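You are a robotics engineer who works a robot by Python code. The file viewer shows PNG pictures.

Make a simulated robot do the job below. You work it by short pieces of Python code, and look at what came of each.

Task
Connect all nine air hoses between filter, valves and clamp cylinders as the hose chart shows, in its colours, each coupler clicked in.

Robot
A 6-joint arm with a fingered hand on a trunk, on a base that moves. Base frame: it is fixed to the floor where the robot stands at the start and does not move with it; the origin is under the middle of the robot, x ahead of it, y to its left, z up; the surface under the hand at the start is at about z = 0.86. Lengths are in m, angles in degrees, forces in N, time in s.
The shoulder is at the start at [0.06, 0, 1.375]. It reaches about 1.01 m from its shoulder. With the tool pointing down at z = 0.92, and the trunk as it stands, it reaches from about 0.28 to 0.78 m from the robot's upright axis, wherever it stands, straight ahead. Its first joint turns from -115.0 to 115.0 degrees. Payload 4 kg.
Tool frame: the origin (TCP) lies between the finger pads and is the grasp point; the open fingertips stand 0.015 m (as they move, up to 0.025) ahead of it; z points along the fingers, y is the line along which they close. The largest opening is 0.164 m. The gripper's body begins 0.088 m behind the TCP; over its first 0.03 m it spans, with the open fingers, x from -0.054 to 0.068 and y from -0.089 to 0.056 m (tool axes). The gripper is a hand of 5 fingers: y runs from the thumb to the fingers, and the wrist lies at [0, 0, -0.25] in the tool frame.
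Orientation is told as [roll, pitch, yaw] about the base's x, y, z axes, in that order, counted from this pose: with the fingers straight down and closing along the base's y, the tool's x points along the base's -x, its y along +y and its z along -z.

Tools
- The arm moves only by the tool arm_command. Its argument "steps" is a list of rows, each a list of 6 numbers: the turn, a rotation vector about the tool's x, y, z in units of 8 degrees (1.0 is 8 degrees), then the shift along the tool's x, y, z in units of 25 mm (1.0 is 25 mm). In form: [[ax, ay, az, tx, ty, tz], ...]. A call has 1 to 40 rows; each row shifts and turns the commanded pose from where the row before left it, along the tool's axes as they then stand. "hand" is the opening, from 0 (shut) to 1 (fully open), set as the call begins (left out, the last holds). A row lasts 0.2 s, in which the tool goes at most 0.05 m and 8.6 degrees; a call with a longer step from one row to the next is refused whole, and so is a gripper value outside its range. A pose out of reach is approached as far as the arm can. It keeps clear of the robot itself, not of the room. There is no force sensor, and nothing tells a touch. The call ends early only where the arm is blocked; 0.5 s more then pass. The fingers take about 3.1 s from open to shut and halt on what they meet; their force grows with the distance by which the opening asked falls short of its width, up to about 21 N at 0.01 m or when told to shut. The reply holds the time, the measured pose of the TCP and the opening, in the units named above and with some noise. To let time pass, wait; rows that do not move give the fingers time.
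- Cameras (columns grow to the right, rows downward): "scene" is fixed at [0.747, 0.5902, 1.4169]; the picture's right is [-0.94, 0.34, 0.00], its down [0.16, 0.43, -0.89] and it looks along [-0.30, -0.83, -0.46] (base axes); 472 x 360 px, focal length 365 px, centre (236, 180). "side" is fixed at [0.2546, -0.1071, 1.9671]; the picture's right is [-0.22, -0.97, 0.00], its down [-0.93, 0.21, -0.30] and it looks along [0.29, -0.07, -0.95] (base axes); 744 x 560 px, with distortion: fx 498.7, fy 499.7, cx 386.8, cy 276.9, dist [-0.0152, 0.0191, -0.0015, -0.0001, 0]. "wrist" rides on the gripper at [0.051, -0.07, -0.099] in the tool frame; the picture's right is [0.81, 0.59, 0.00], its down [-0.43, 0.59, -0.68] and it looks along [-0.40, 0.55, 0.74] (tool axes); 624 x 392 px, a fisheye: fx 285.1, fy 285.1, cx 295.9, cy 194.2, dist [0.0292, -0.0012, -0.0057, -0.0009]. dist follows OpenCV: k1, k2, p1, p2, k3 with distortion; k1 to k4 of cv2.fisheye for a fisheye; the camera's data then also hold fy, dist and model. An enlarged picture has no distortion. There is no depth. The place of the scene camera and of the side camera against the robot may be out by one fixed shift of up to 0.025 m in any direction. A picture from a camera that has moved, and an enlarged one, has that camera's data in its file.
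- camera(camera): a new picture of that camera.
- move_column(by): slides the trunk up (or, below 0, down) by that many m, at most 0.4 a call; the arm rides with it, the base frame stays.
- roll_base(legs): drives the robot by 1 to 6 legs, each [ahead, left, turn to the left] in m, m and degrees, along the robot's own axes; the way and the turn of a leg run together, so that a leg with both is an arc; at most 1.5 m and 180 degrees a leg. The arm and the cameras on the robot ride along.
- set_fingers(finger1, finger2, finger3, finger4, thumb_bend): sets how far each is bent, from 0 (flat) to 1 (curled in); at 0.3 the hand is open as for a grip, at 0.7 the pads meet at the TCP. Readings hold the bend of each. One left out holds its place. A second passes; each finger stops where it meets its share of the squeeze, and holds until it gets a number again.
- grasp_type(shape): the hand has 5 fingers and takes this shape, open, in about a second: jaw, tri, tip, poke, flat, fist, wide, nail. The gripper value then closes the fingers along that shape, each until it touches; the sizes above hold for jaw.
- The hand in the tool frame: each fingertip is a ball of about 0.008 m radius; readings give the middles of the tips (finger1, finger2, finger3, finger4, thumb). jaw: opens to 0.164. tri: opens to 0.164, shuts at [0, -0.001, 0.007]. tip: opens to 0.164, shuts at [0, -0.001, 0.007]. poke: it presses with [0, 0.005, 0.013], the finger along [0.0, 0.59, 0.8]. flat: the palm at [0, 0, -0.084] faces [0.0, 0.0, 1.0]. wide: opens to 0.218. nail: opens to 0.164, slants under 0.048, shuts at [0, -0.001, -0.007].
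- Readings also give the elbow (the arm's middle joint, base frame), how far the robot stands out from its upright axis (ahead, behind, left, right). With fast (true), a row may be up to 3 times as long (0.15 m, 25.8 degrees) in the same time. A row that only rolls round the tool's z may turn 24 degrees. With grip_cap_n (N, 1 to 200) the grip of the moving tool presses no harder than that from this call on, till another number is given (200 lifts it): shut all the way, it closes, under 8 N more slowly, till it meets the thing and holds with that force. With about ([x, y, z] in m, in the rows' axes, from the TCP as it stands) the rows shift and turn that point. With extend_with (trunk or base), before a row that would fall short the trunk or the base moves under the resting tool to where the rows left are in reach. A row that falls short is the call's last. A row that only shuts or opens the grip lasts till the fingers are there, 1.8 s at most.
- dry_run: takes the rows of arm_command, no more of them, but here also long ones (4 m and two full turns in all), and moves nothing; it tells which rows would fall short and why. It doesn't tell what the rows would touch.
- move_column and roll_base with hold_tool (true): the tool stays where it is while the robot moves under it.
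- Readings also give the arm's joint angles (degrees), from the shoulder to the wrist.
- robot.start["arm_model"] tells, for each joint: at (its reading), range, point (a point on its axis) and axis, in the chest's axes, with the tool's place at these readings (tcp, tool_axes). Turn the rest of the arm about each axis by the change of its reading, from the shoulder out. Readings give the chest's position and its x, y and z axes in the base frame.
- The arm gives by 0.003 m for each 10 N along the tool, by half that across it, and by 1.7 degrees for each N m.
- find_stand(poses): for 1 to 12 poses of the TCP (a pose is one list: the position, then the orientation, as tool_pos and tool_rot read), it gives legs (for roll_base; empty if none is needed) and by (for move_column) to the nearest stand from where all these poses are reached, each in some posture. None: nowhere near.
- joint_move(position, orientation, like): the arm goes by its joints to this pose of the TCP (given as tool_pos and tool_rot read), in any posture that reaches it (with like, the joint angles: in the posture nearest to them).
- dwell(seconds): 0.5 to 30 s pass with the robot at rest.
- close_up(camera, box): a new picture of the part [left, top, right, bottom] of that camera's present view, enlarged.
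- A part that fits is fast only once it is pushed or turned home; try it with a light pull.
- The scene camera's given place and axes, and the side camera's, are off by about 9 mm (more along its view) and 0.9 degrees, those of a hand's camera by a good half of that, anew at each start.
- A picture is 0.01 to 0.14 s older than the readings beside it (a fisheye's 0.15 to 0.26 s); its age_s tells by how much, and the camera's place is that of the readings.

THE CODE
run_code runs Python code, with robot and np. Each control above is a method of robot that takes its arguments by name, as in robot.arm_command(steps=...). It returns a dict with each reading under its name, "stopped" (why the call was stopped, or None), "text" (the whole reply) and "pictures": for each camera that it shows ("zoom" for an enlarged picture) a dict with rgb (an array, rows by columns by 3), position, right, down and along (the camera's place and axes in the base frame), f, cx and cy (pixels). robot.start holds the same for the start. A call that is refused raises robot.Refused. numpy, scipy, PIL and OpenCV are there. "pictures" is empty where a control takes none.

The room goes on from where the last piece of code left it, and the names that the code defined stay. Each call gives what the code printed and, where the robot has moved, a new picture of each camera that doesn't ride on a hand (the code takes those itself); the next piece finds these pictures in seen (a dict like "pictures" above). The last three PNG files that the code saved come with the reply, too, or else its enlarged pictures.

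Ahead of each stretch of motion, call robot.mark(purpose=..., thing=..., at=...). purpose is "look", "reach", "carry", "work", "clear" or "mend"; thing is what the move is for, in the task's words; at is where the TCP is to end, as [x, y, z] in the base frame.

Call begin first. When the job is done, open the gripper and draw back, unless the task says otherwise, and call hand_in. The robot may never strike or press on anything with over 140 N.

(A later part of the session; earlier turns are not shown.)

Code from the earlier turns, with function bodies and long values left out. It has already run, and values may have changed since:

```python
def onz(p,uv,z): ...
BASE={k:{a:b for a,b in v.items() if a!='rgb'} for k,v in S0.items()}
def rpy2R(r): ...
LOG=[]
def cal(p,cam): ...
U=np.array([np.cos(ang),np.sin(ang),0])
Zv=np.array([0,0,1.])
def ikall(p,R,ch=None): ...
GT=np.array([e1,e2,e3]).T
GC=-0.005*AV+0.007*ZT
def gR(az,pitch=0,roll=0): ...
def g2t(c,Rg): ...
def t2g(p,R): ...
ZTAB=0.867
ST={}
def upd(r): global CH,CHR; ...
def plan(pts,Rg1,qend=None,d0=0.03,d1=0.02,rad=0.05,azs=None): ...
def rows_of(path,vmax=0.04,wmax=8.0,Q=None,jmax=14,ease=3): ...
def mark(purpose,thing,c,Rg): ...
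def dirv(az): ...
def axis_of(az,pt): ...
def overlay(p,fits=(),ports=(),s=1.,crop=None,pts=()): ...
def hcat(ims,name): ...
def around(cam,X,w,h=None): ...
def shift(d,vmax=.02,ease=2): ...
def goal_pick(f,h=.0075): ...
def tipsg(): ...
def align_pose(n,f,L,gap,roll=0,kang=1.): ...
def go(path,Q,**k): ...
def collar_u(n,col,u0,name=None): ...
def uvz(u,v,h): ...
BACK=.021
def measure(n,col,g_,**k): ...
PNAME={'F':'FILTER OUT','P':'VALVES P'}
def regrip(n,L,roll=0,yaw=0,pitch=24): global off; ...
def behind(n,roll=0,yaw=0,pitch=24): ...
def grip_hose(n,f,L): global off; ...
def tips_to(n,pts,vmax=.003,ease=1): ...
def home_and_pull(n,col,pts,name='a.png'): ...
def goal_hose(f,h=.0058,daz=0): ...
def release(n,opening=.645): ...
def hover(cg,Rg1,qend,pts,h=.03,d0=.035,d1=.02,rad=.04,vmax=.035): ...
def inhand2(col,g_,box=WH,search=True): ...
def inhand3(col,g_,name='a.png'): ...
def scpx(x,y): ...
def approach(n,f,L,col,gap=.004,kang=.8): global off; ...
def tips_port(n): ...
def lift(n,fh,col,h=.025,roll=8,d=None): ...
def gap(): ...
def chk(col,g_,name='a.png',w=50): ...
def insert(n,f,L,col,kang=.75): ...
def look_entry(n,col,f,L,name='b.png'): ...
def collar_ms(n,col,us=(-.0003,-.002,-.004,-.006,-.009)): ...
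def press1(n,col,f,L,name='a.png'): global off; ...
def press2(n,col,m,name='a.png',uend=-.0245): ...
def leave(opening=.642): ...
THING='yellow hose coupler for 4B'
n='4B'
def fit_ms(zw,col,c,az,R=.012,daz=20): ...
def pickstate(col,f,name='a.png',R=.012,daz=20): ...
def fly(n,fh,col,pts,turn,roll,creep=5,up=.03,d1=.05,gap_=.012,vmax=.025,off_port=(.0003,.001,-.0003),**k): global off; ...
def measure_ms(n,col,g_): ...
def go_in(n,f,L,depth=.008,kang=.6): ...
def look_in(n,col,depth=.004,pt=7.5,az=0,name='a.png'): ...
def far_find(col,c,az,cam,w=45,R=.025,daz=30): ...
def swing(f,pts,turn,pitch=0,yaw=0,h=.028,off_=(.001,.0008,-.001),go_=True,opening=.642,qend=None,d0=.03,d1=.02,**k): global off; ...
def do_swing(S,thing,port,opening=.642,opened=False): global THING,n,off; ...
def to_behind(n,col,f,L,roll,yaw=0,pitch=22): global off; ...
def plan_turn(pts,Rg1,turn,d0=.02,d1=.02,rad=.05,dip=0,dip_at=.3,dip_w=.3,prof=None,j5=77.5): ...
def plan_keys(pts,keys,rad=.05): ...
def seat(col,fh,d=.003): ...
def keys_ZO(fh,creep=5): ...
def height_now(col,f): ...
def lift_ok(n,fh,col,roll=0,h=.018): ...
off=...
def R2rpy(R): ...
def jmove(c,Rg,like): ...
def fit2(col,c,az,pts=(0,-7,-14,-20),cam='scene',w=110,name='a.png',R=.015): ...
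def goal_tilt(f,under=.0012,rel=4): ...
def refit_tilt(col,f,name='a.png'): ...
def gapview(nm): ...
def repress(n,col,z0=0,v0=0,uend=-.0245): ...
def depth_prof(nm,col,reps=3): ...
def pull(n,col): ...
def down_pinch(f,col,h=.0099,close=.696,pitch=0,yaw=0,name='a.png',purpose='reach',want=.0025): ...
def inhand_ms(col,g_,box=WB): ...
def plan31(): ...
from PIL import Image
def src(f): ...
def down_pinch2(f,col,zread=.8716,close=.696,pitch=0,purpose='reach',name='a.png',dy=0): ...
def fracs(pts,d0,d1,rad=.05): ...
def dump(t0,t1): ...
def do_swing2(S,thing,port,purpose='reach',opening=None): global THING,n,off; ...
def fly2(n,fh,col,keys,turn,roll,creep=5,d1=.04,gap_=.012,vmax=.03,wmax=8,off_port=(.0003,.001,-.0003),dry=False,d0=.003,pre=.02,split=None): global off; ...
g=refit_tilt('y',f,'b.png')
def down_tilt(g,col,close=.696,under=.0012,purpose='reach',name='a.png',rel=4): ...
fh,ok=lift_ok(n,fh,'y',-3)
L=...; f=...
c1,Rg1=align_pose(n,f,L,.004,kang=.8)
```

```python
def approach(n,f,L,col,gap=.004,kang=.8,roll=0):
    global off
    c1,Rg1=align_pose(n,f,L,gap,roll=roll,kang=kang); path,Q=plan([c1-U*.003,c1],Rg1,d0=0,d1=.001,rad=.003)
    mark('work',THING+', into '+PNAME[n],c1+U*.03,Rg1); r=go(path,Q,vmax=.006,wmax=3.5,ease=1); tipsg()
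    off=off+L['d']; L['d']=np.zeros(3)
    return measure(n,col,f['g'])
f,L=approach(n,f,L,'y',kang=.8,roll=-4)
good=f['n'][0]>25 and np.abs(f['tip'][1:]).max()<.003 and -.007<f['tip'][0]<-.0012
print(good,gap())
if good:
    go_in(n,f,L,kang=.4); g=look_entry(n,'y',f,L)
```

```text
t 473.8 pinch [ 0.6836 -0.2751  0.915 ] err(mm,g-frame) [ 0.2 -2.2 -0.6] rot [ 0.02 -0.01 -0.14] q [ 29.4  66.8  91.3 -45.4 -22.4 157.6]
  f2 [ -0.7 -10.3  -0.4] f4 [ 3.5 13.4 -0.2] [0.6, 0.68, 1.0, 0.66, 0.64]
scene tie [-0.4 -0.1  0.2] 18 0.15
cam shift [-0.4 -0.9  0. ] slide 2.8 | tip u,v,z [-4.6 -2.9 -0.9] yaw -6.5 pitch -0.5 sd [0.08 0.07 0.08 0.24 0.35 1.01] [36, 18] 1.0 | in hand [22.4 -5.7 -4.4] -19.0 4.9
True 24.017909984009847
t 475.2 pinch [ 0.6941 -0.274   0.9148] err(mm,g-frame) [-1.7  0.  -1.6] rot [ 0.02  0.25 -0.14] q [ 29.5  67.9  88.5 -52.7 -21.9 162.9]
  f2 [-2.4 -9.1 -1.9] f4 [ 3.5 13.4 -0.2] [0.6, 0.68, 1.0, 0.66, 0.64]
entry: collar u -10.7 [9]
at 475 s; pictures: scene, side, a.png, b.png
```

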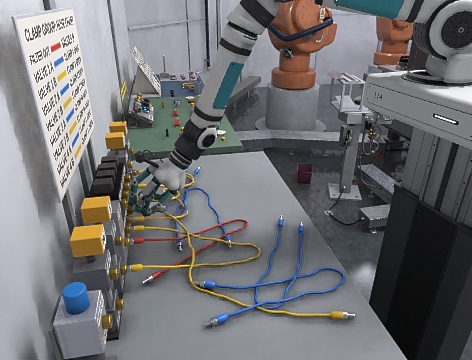

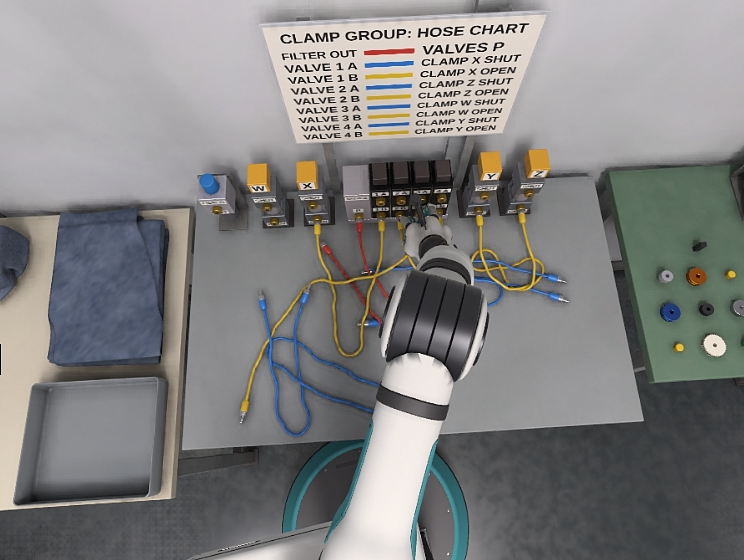

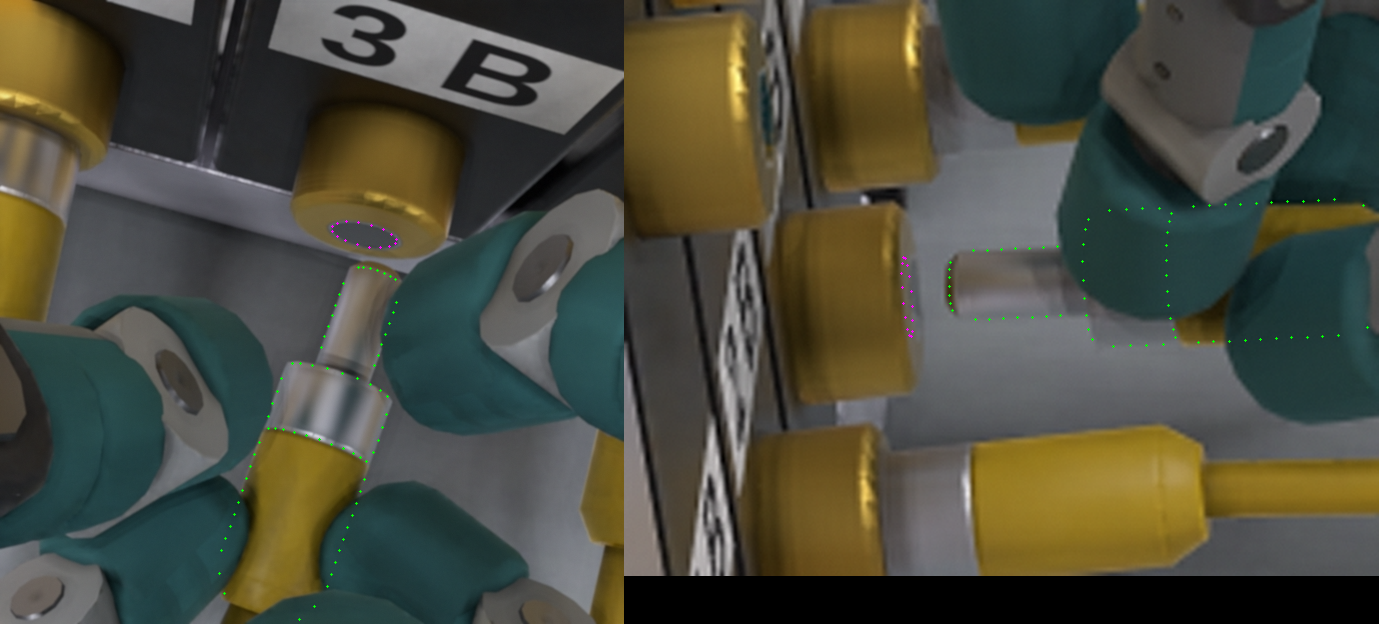

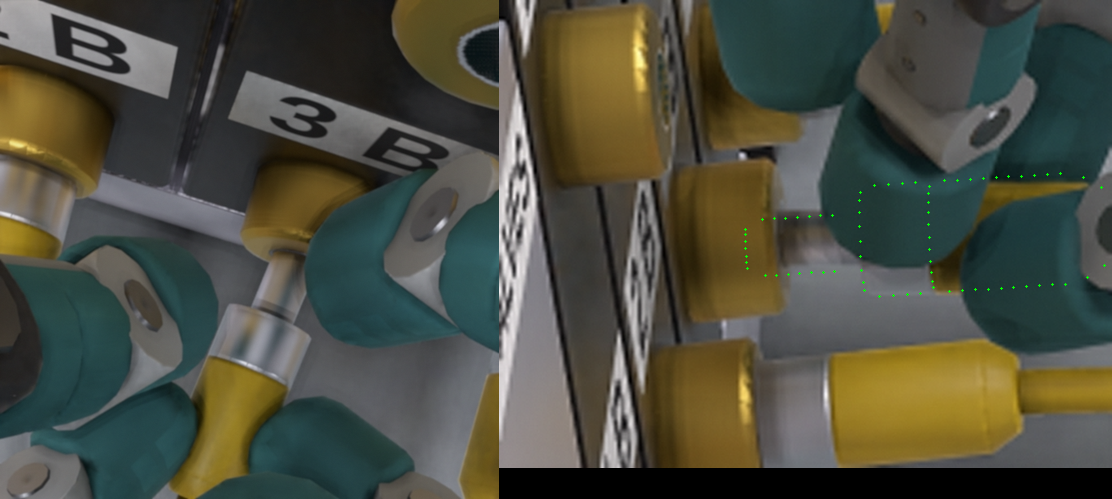

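```python
f,L=to_behind(n,'y',f,L,-2); print(f['good'])
```

```text
q min [ 30.  68.  88. -53. -64. 144.] max [ 32.  81.  94. -22. -22. 163.] end [ 32.  81.  93. -22. -64. 144.] ok True
t 479.3 pinch [ 0.6725 -0.2737  0.9017] err(mm,g-frame) [ 0.7 -2.1 -0.8] rot [-0.09  0.06 -0.08] q [ 31.4  80.4  93.  -22.  -63.9 144.4]
   tips mid (reading) [-52.1  -0.9  -8.1] f2 [-52.1 -21.7  -8.5] f4 [-52.2  19.9  -7.6]
cam shift [ 0.7 -0.   0.8] collar [-12.4  -0.6  -2.2] rear [-44.3  -0.3  -7.9] yaw -0.4 pitch 10.1 [5, 0] 1.0 miss 0.6
False
at 479 s; pictures: scene, side, b.png
```

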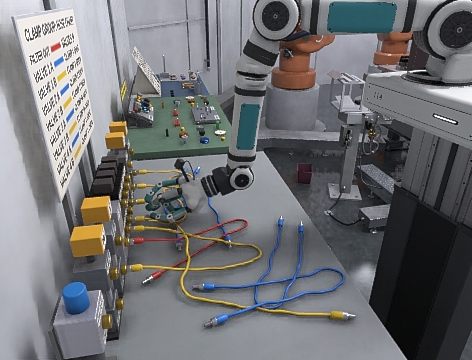

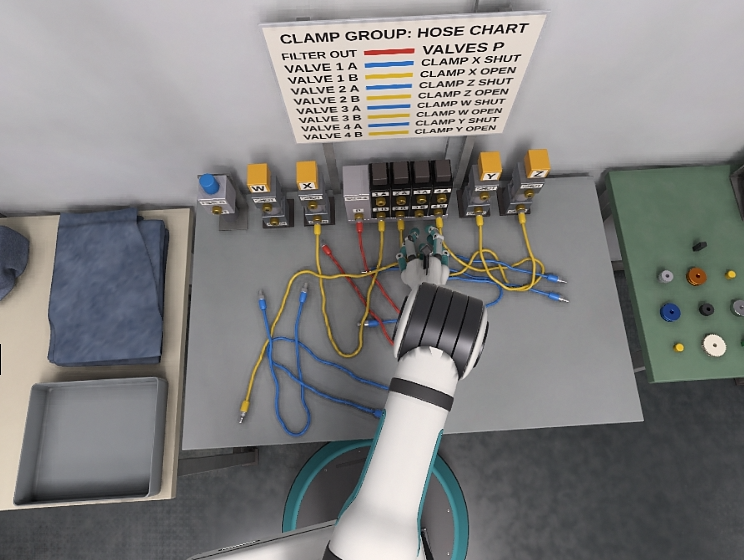

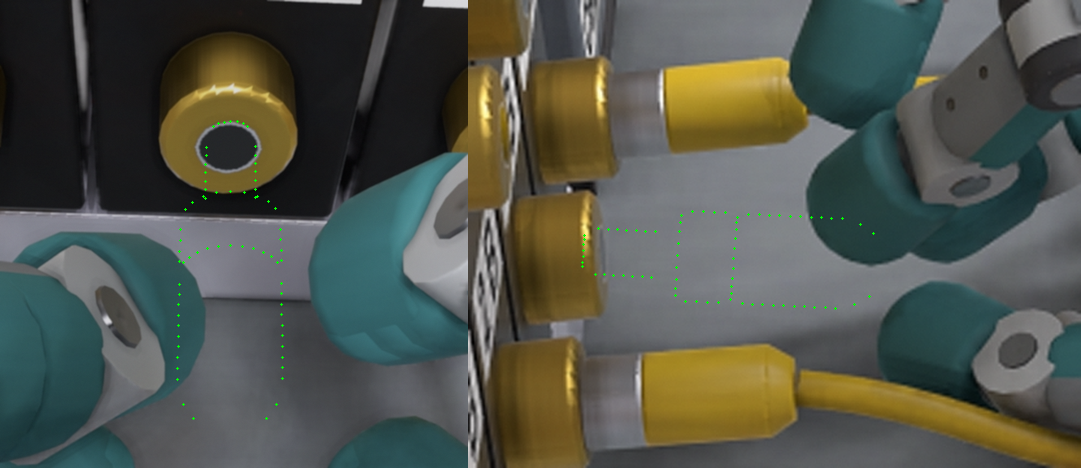

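```python
a=around('scene',uvz(-.09,-.2,.01),90); w=robot.camera(camera='wrist')['pictures']['wrist']['rgb']
hcat([overlay(a,s=1.8),Image.fromarray(w).resize((936,588))],'a.png')
hcat([overlay(around('side',uvz(-.15,-.08,0),220),s=1.5)],'b.png')
```

```text
at 479 s; pictures: a.png, b.png
```

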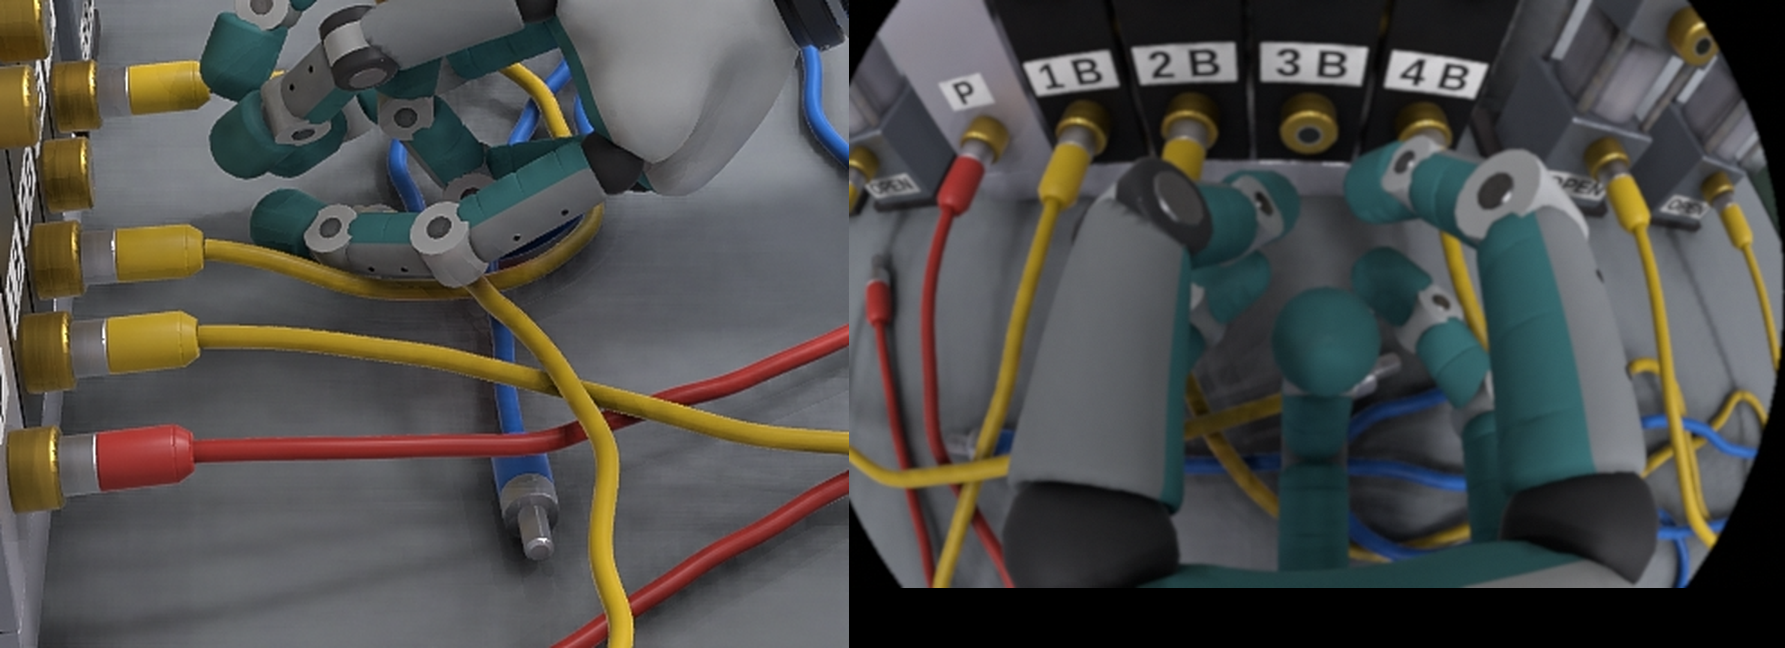

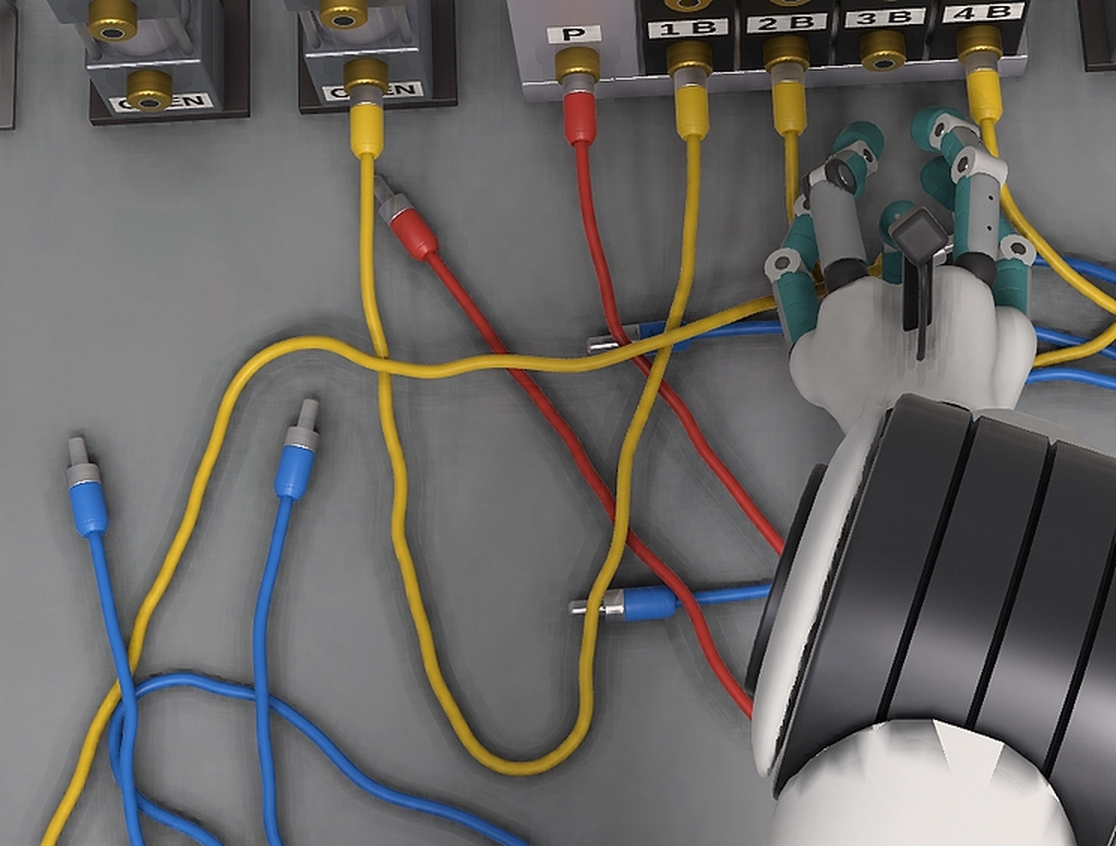

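```python
b=cal(dict(BASE['side']),'side'); c=onz(b,[(262,294)],ZTAB+.007)[0]
fb5,im=far_find('b',c,0,'side'); fb5s,im2=far_find('b',fb5['c'],fb5['az'],'scene')
c=onz(b,[(305,288)],ZTAB+.007)[0]; fb2,im3=far_find('b',c,-22,'side')
hcat([im,im2,im3],'a.png')
S=swing(fb5,[uvz(-.14,-.15,.11),uvz(-.19,.08,.08)],+1,off_=(.0005,.001,0)); print(len(rows_of(S[0],Q=S[1],vmax=.035)))
```

```text
b collar uv [-0.1616  0.1379] az 2.4 [60] 0.98
b collar uv [-0.161   0.1403] az 6.6 [53] 0.95
b collar uv [-0.1499  0.0363] az -24.0 [63] 1.0
turn 11 length 0.45 dip 0.0
q min [-17.  60.  93. -22. -68. 141.] max [ 32.  81. 125.  14. -49. 145.] end [-17.  66. 115.  14. -49. 144.] ok True
max u (mm) [ -32.  -48.  -75. -101. -119. -128. -135. -143. -150. -152. -147.] worst -32
min h (mm) [24. 62. 84. 94. 95. 90. 85. 79. 72. 54. 27.] worst 24
nose pitch [22, 22, 19, 17, 14, 11, 8, 6, 3, 1, 0]
15
at 479 s; pictures: a.png
```

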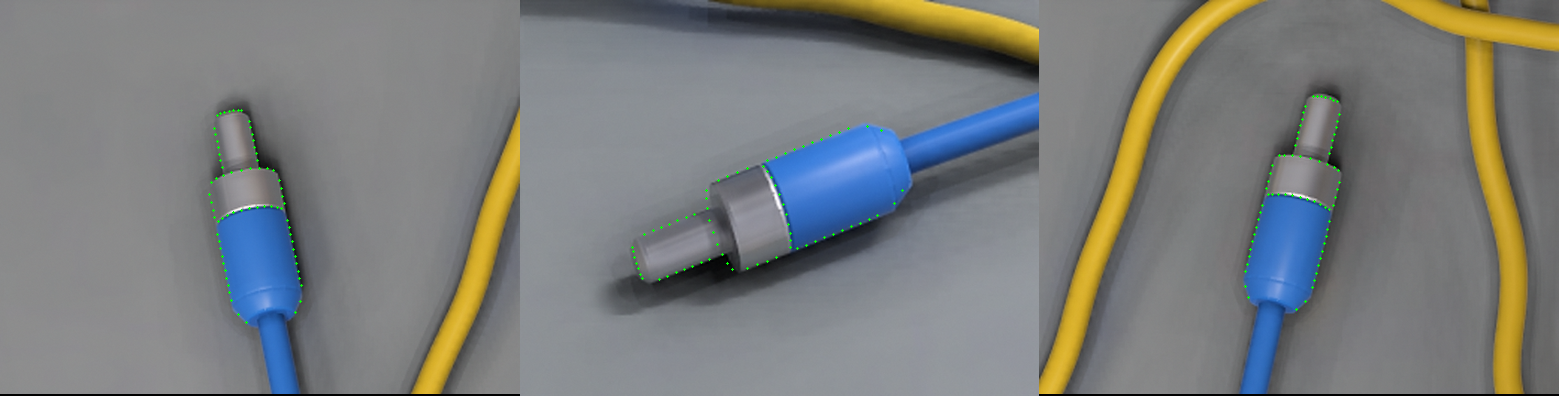

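```python
fb5['az']=2.5; fb5['pt']=-5.
S=swing(fb5,[uvz(-.14,-.15,.11),uvz(-.19,.08,.08)],+1,off_=(.0005,.001,0),h=.03)
do_swing2(S,'blue hose coupler for X SHUT','XS')
f=fit2('b',fb5['c'],fb5['az'],pts=(0,-5,-10))
```

```text
turn 11 length 0.45 dip 0.0
q min [-17.  60.  93. -22. -68. 141.] max [ 32.  81. 125.  14. -49. 145.] end [-17.  66. 115.  14. -49. 144.] ok True
max u (mm) [ -32.  -48.  -75. -101. -119. -127. -135. -143. -150. -152. -147.] worst -32
min h (mm) [24. 62. 83. 94. 95. 90. 85. 79. 72. 55. 29.] worst 24
nose pitch [22, 22, 19, 17, 14, 11, 8, 6, 3, 1, 0]
t 483.6 pinch [0.6052 0.1155 0.8986] err(mm,g-frame) [ 0.6  0.1 -1.4] rot [-0.22  0.23 -0.08] q [-16.5  65.8 114.9  14.  -48.7 144.1]
  f2 [ -1.7 -21.3  -1.7] f4 [-1.7 21.4 -1.3] [0.6, 0.63, 1.0, 0.63, 0.64]
b collar uv [-0.1614  0.1403] h 7.5 az 3.0 pt -4.1 pinch h 9.0 [51, 50] [0.04 0.05 0.07 0.15 0.27 0.57]
at 484 s; pictures: scene, side, a.png
```

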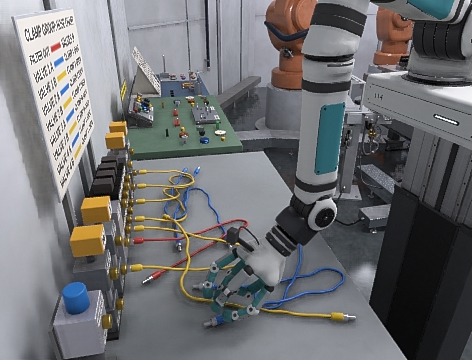

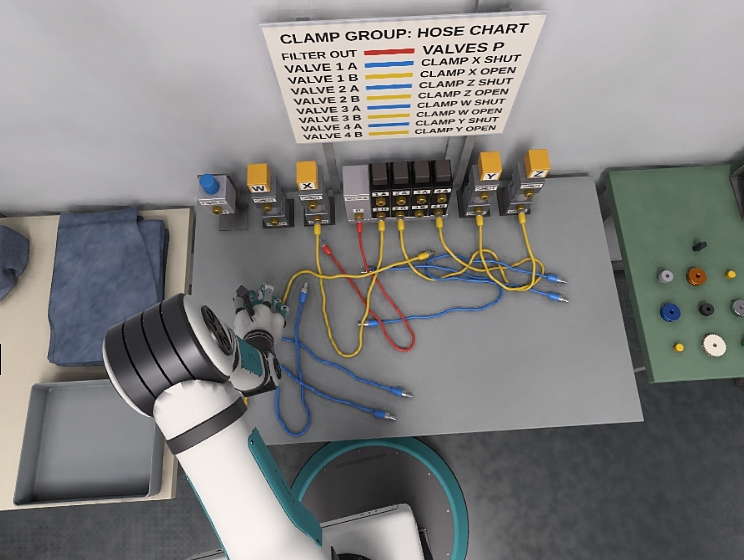

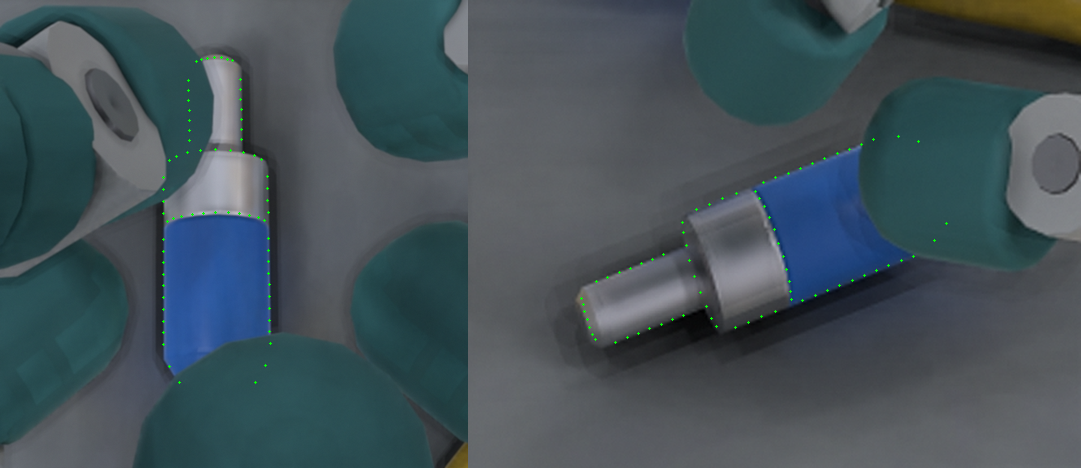

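```python
g=refit_tilt('b',f,'b.png'); g['pt']=-4.
fh=down_pinch2(g,'b',zread=.8711,close=.712,pitch=-2); print(gap())
```

```text
h 12.3 az 3.0 pt -4.2 [51] goal in hand [ -0.5   2.2 -26.4] read dz -1.4
t 485.2 pinch [0.6044 0.1175 0.8703] err(mm,g-frame) [ 0.4 -0.2 -2.2] rot [ 0.07 -0.11 -0.02] q [-16.4  69.6 111.4  13.1 -47.1 144.5]
  pinch over axis 3.7 [3.8 3.6] [56] goal in hand [1.3 0.6] open tips z [-1.7 -1.3]
  tips pushed up by [0. 0.] z 0.8703
t 485.7 pinch [0.604  0.1171 0.8724] err(mm,g-frame) [-0.  -0.5 -0.8] rot [ 0.16 -0.07 -0.12] q [-16.4  69.4 111.5  13.2 -47.1 144.5]
in hand: collar [24.8  0.3 -2.8] yaw -0.7 pitch 2.5 [43] 0.98 | tips 22.6 behind collar, 3.8 above axis, gap 25.6
  f2 [  1.8 -11.9   0.4] f4 [ 2.4 13.7 -0.5] [0.6, 0.66, 1.0, 0.66, 0.64]
25.629085040242853
at 488 s; pictures: scene, side, b.png, a.png
```

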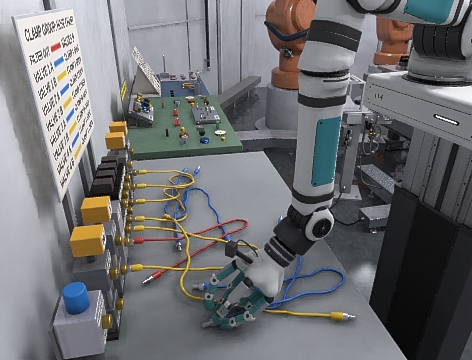

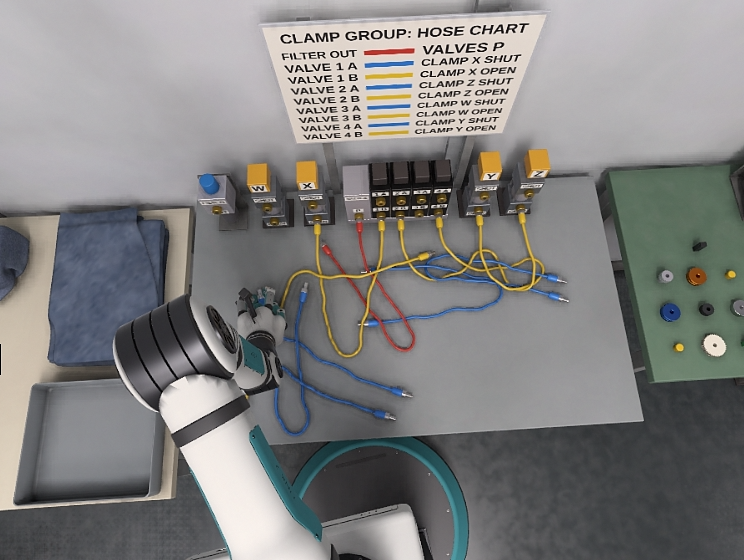

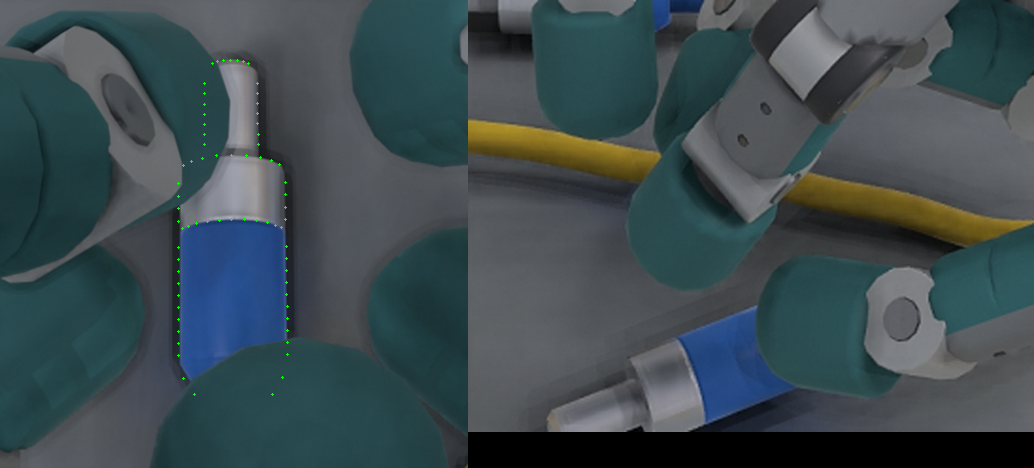

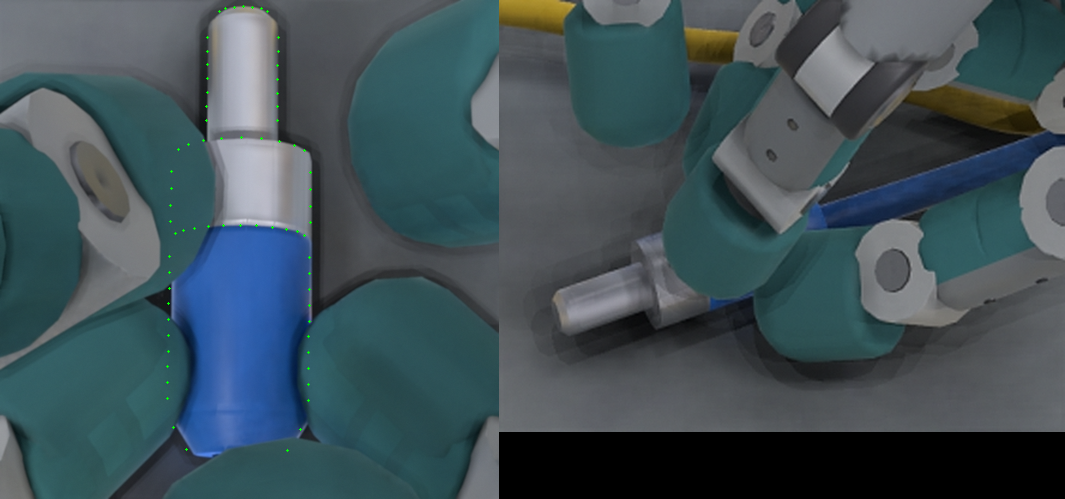

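```python
fh,ok=lift_ok(n,fh,'b',0); print(ok,gap())
```

```text
t 488.8 pinch [0.603  0.1154 0.889 ] err(mm,g-frame) [-1.1 -2.2 -2.3] rot [ 0.16 -0.07 -0.02] q [-16.3  66.4 113.9  13.2 -46.5 144.3]
in hand: collar [25.4  0.3 -4.9] yaw 1.3 pitch 2.3 [46] 1.0 | tips 22.7 behind collar, 5.2 above axis, gap 25.7
  f2 [  1.8 -11.9   0.4] f4 [ 2.9 13.7 -1.7] [0.6, 0.66, 1.0, 0.65, 0.64]
True 25.722363810505442
at 489 s; pictures: scene, side, b.png
```

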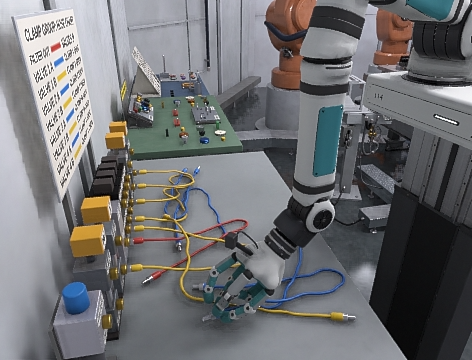

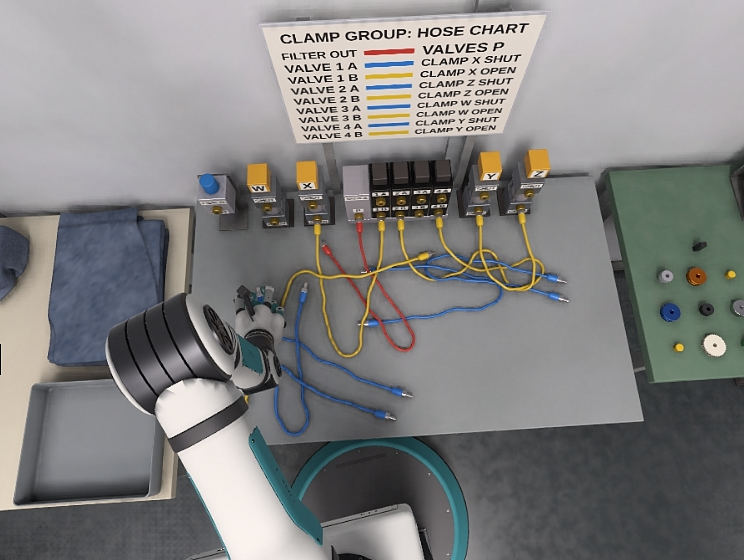

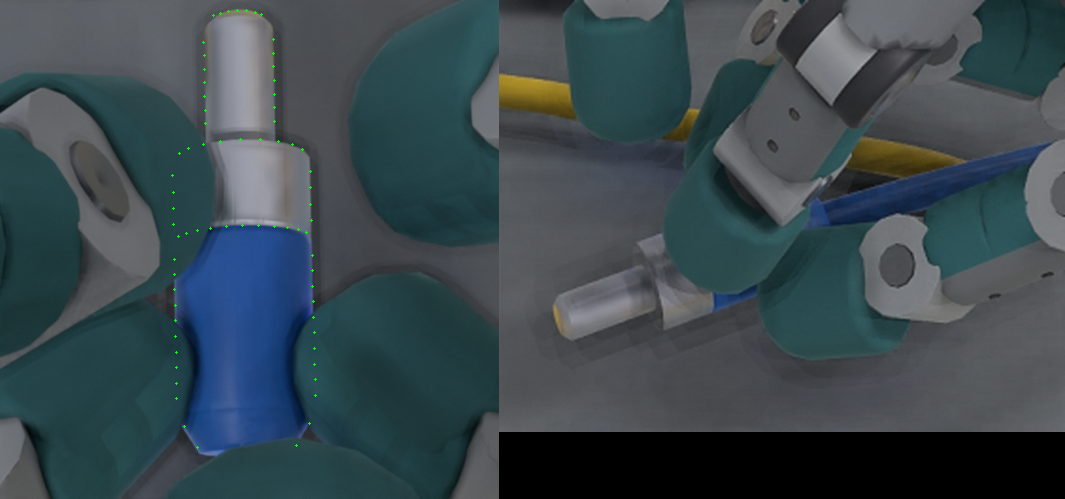

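```python
fh['c'][2]=-.003
KB5=[(-.15,.095,.065,-14),(-.11,.02,.12,-24),(-.08,-.018,.146,-15)]
fly2(n,fh,'b',KB5,-1,0,creep=5,dry=True,d1=.02,pre=.012)
f,L=fly2(n,fh,'b',KB5,-1,0,creep=5,vmax=.022,d1=.02,pre=.012)
```

```text
turn -14 length 0.25 dip 0.0
q min [-16.  49. 105.  13. -46. 116.] max [  1.  66. 114.  55. -20. 144.] end [  1.  53. 105.  19. -20. 133.] ok True
max u (mm) [-144. -131. -119. -107.  -97.  -85.  -73.  -62.  -52.  -32.  -12.] worst -12
min h (mm) [ 21.  34.  47.  61.  74.  87. 100. 112. 126. 127. 118.] worst 21
nose pitch [-2, -5, -7, -9, -11, -12, -12, -12, -10, -8, -7]
rows 12
[[-16  66 114  13 -46 144]
 [-16  63 113  22 -40 142]
 [-16  60 112  32 -34 137]
 [-14  58 111  39 -30 133]
 [-12  56 111  45 -27 128]
 [-10  54 110  51 -24 123]
 [ -8  52 110  55 -22 118]
 [ -5  51 110  53 -21 116]
 [ -2  49 111  38 -20 124]
 [  1  51 109  20 -21 133]]
turn -14 length 0.25 dip 0.0
q min [-16.  49. 105.  13. -46. 116.] max [  1.  66. 114.  55. -20. 144.] end [  1.  53. 105.  19. -20. 133.] ok True
t 492.0 pinch [ 0.7122 -0.0382  0.988 ] err(mm,g-frame) [ 1.2 -0.4 -0.4] rot [-0.08  0.16 -0.34] q [  0.8  53.6 105.2  20.8 -20.1 132. ]
  f2 [ 1.3 -7.6  1.7] f4 [0.7 7.3 1.3] [0.6, 0.7, 1.0, 0.7, 0.64]
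gap 14.9
scene tie [0.2 0.1 0.1] 21 0.09
cam shift [-3.1 -1.  -1.3] slide -2.7 | tip u,v,z [-16.7  -7.   -0.5] yaw -3.1 pitch -1.3 sd [0.12 0.09 0.19 0.32 1.1  1.39] [13, 6] 1.0 | in hand [23.7 -4.9 -0.7] -1.8 6.0
at 492 s; pictures: scene, side, a.png
```

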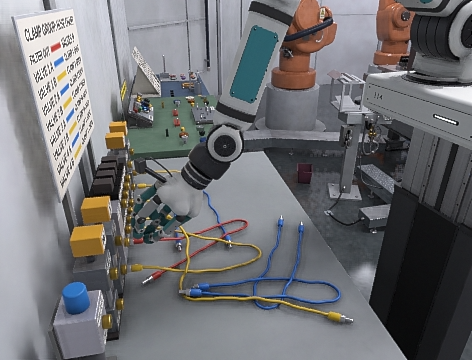

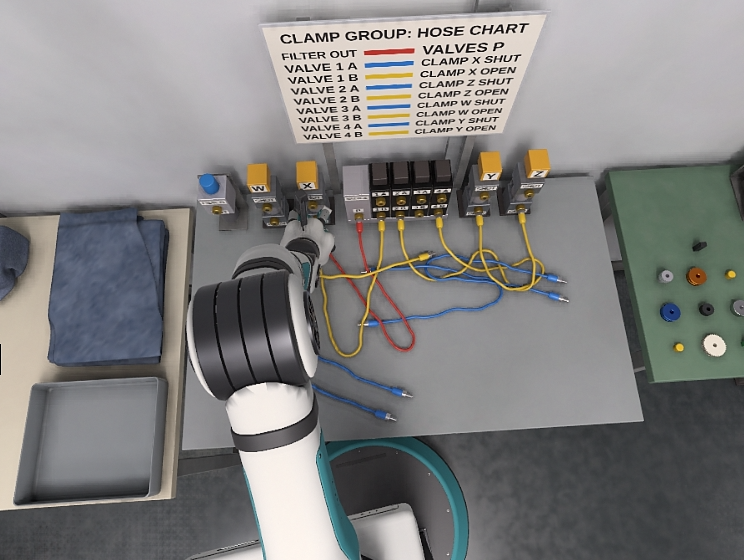

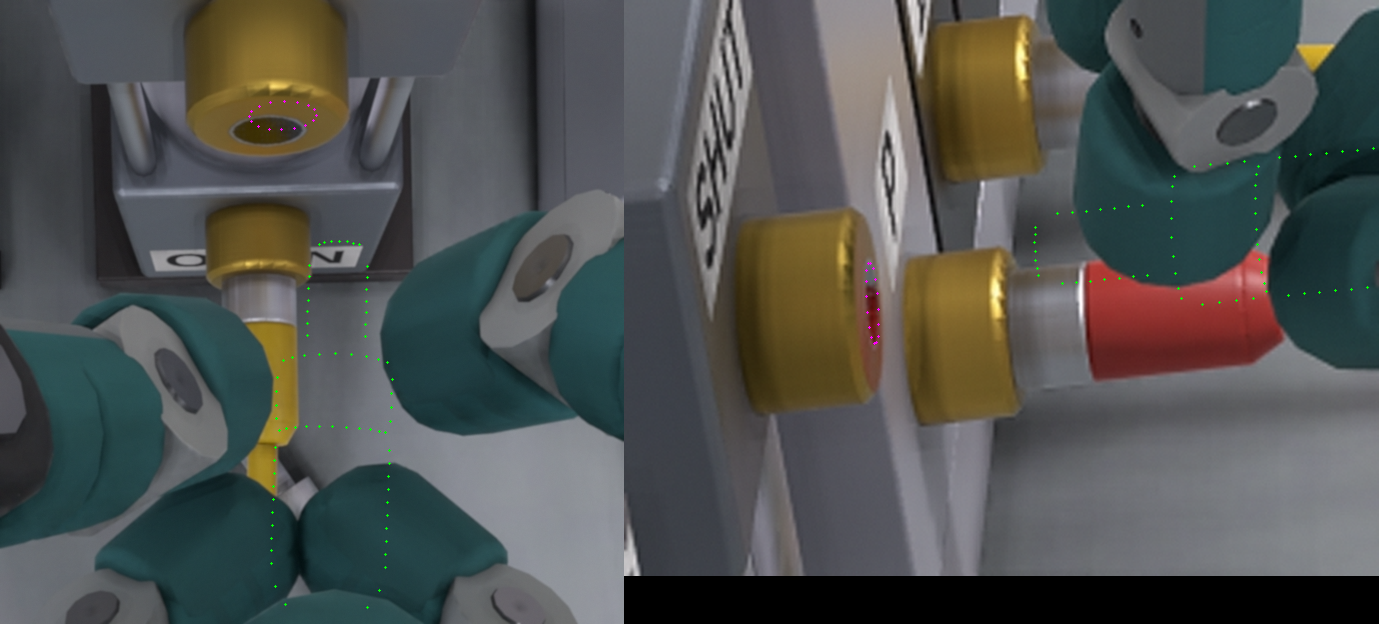

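```python
a=around('scene',uvz(-.24,.06,.01),190); a2=around('scene',uvz(-.14,.05,.01),60)
hcat([overlay(a,s=1.8),overlay(a2,s=1.6)],'a.png'); print(a['rgb'].shape)
```

```text
(360, 472, 3)
at 492 s; pictures: a.png
```

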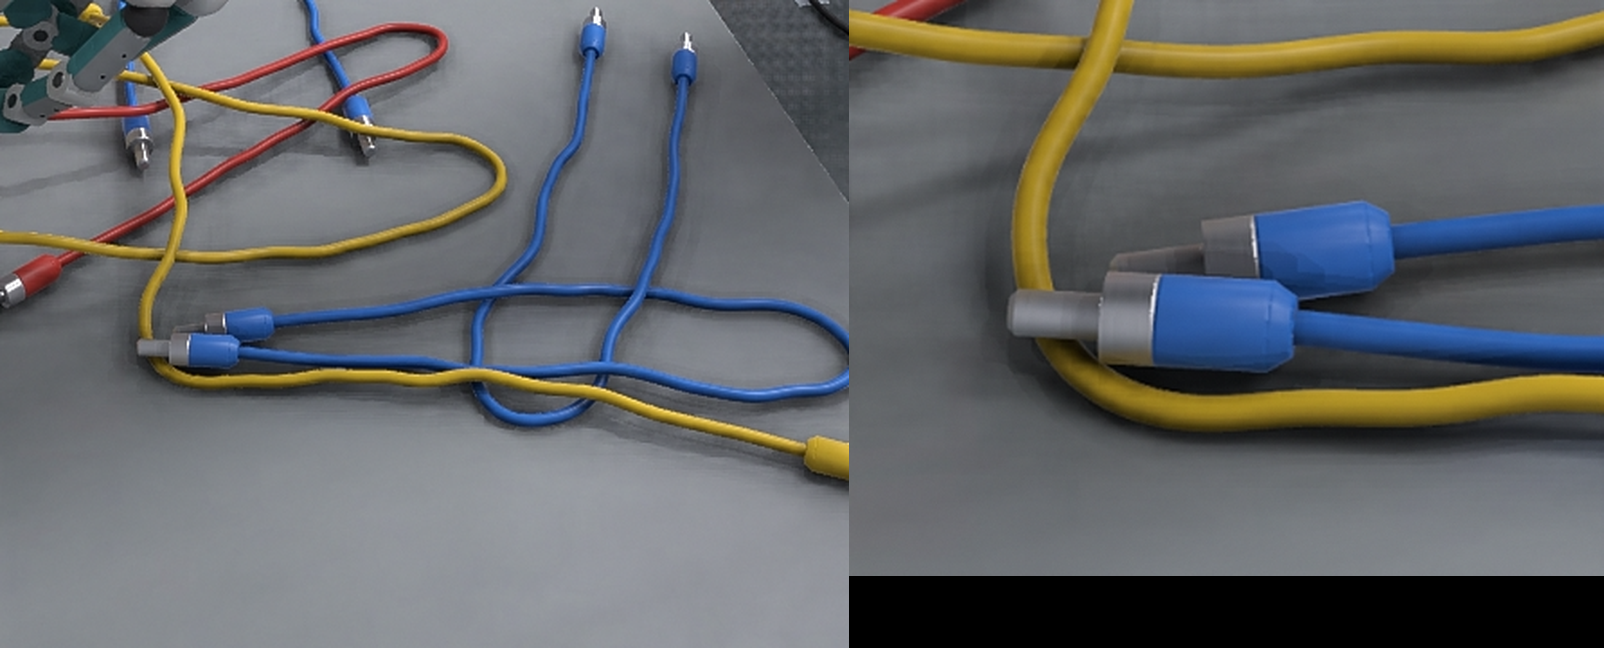

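```python
sc=cal(dict(BASE['scene']),'scene'); c=onz(sc,[(345,319)],ZTAB+.007)[0]
f31,im=far_find('y',c,150,'scene'); hcat([im],'a.png')
g_=[np.linalg.norm(np.array(b['fingertips'][1])-np.array(b['fingertips'][3]))*1000 for b in LOG if 'fingertips' in b]
for b,gg in zip(LOG,g_):
    cc,Rg=t2g(np.array(b['tool_pos']),rpy2R(b['tool_rot']))
    if Rg[2,0]>.3 and gg<25 and b['clock']>230 and b['clock']<400: print(b['clock'],round(gg,1),end='; ')
cg,Rg1=goal_pick(f31,.009); print(ikall(*g2t(cg,Rg1)))
S=swing(f31,[uvz(-.17,.03,.15),uvz(-.33,.13,.10),uvz(-.40,.16,.06)],+1,off_=(0,.001,0)); print(len(rows_of(S[0],Q=S[1],vmax=.035)))
```

```text
y collar uv [-0.4162  0.1828] az 139.9 [52] 0.96
238.2 18.9; 240.5 18.6; 241.7 16.9; 243.3 19.8; 266.6 20.4; 268.9 19.4; 271.0 17.8; 272.8 19.8; 296.8 20.7; 299.1 18.7; 300.0 18.1; 301.4 20.8; 382.7 20.3; 385.0 19.2; 386.8 22.8; 388.5 18.1; 390.9 19.7; 392.0 18.3; 393.1 17.5; 394.0 19.2; 395.8 19.9; [(array([ -8.,  74.,  92.,  41.,  58., -24.]), True), (array([  -8.,   74.,   92., -139.,  -58.,  156.]), True)]
turn 151 length 0.45 dip 0.0
q min [  -8.   44.   95. -141.  -59.  132.] max [ 13.  70. 124.  21. -20. 161.] end [  -8.   70.   95. -140.  -58.  157.] ok True
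max u (mm) [ -17.  -38.  -77. -114. -152. -187. -207. -194. -181. -182. -187.] worst -17
min h (mm) [118. 152. 152. 142. 132. 120. 109.  97.  81.  61.  27.] worst 27
nose pitch [-7, -7, -7, -6, -5, -4, -3, -2, -1, 0, 0]
23
at 492 s; pictures: a.png
```

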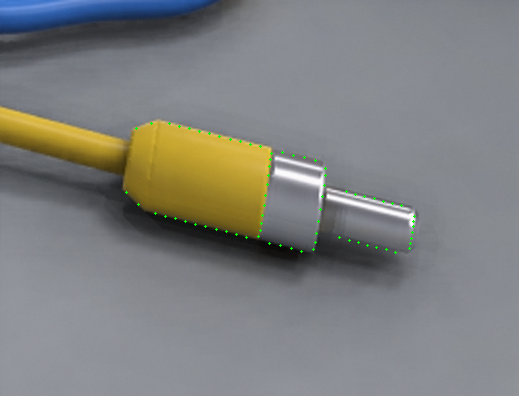

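```python
S=swing(f31,[uvz(-.17,.03,.14),uvz(-.33,.13,.09),uvz(-.39,.162,.055)],+1,off_=(0,.001,0),h=.022)
do_swing2(S,'yellow hose coupler for W OPEN','WO','reach',.652)
f=pickstate('y',f31)
```

```text
turn 151 length 0.44 dip 0.0
q min [  -8.   45.   95. -141.  -59.  132.] max [ 13.  71. 123.  21. -20. 161.] end [  -8.   71.   95. -139.  -58.  156.] ok True
max u (mm) [ -17.  -39.  -77. -113. -149. -184. -204. -191. -177. -176. -187.] worst -17
min h (mm) [118. 151. 147. 135. 123. 111. 100.  88.  73.  53.  21.] worst 21
nose pitch [-7, -7, -7, -6, -5, -4, -3, -2, -1, 0, 0]
t 498.2 pinch [0.3985 0.1891 0.8913] err(mm,g-frame) [-0.1  0.1 -0.7] rot [0.29 0.08 0.13] q [  -8.    71.    94.5 -139.8  -58.4  156.8]
  f2 [ -0.4 -17.5  -0.1] f4 [ 0.  16.9  0. ] [0.6, 0.65, 1.0, 0.65, 0.64]
y collar uv [-0.4156  0.1839] az 140.4 [58] 0.98
pinch goal in hand frame [ -0.   -1.4 -23. ] daz 0.5 | hand higher than thought: camera 1.2 reading -0.7
at 498 s; pictures: scene, side, a.png
```

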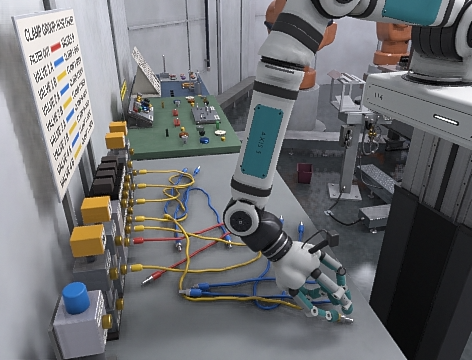

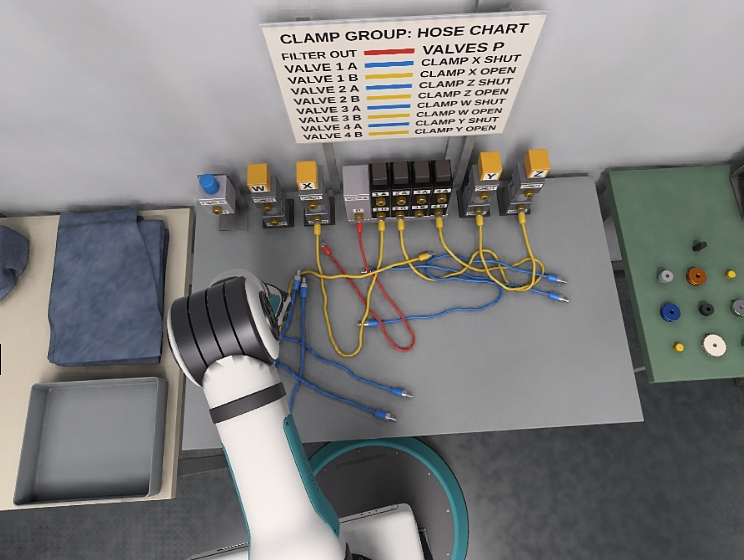

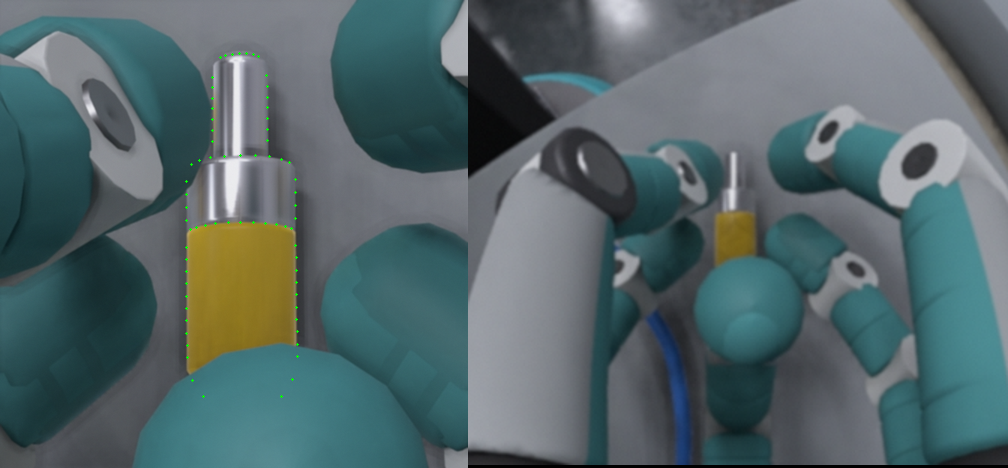

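```python
def down_deep(f,col,z=.8677,close=.72,pitch=0,purpose='reach',name='a.png',back=0.):
    cg,Rg1=goal_pick(f,h=.008); cg=cg-dirv(f['az'])*back; Rg1=Rg1@gR(0,pitch); mark(purpose,THING,cg,Rg1); t0=(ST['tips']-GC)@GT
    cr,_=t2g(ST['p'],ST['R']); cc,_=t2g(ST['cp'],ST['cR']); goal=cg-off; goal[2]=z-np.clip((cr-cc)[2]*.7,-.0012,.0008)
    path,Q=plan(([goal+Zv*.013] if cc[2]-goal[2]>.018 else [])+[goal],Rg1,d0=0,d1=.009,rad=.004); go(path,Q,vmax=.007,wmax=4)
    o,g,d=height_now(col,f); t1=(ST['tips']-GC)@GT; print('  tips pushed up by',np.round((t1-t0)[[1,3],2]*1000,1)); tipsg()
    upd(robot.set_fingers(finger2=close,finger4=close)); a=Rg1.T@dirv(f['az'])
    return chk(col,dict(c=a*(BACK+.002+back)-Zv*.001,az=np.degrees(np.arctan2(a[1],a[0])),pt=np.degrees(np.arcsin(a[2]))),name)
fh=down_deep(f,'y'); print(gap())
```

```text
t 499.9 pinch [0.4014 0.1882 0.8682] err(mm,g-frame) [-2.8  0.4 -0. ] rot [ 0.06 -0.13 -0.12] q [  -8.1   74.8   91.  -139.6  -58.3  156.3]
  pinch over axis 1.3 [1.9 0.7] [48] goal in hand [-0.4  1.6] open tips z [1.  0.8]
  tips pushed up by [1.2 0.8]
  f2 [ -1.  -16.8   1. ] f4 [-0.8 17.   0.8] [0.6, 0.65, 1.0, 0.65, 0.64]
in hand: collar [22.2  0.3 -0.8] yaw -0.9 pitch 0.0 [46] 0.92 | tips 20.9 behind collar, 1.6 above axis, gap 28.0
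  f2 [  1.7 -13.5   0.9] f4 [ 0.8 14.5  0.8] [0.6, 0.67, 1.0, 0.66, 0.64]
27.967302336836134
at 503 s; pictures: scene, side, a.png
```

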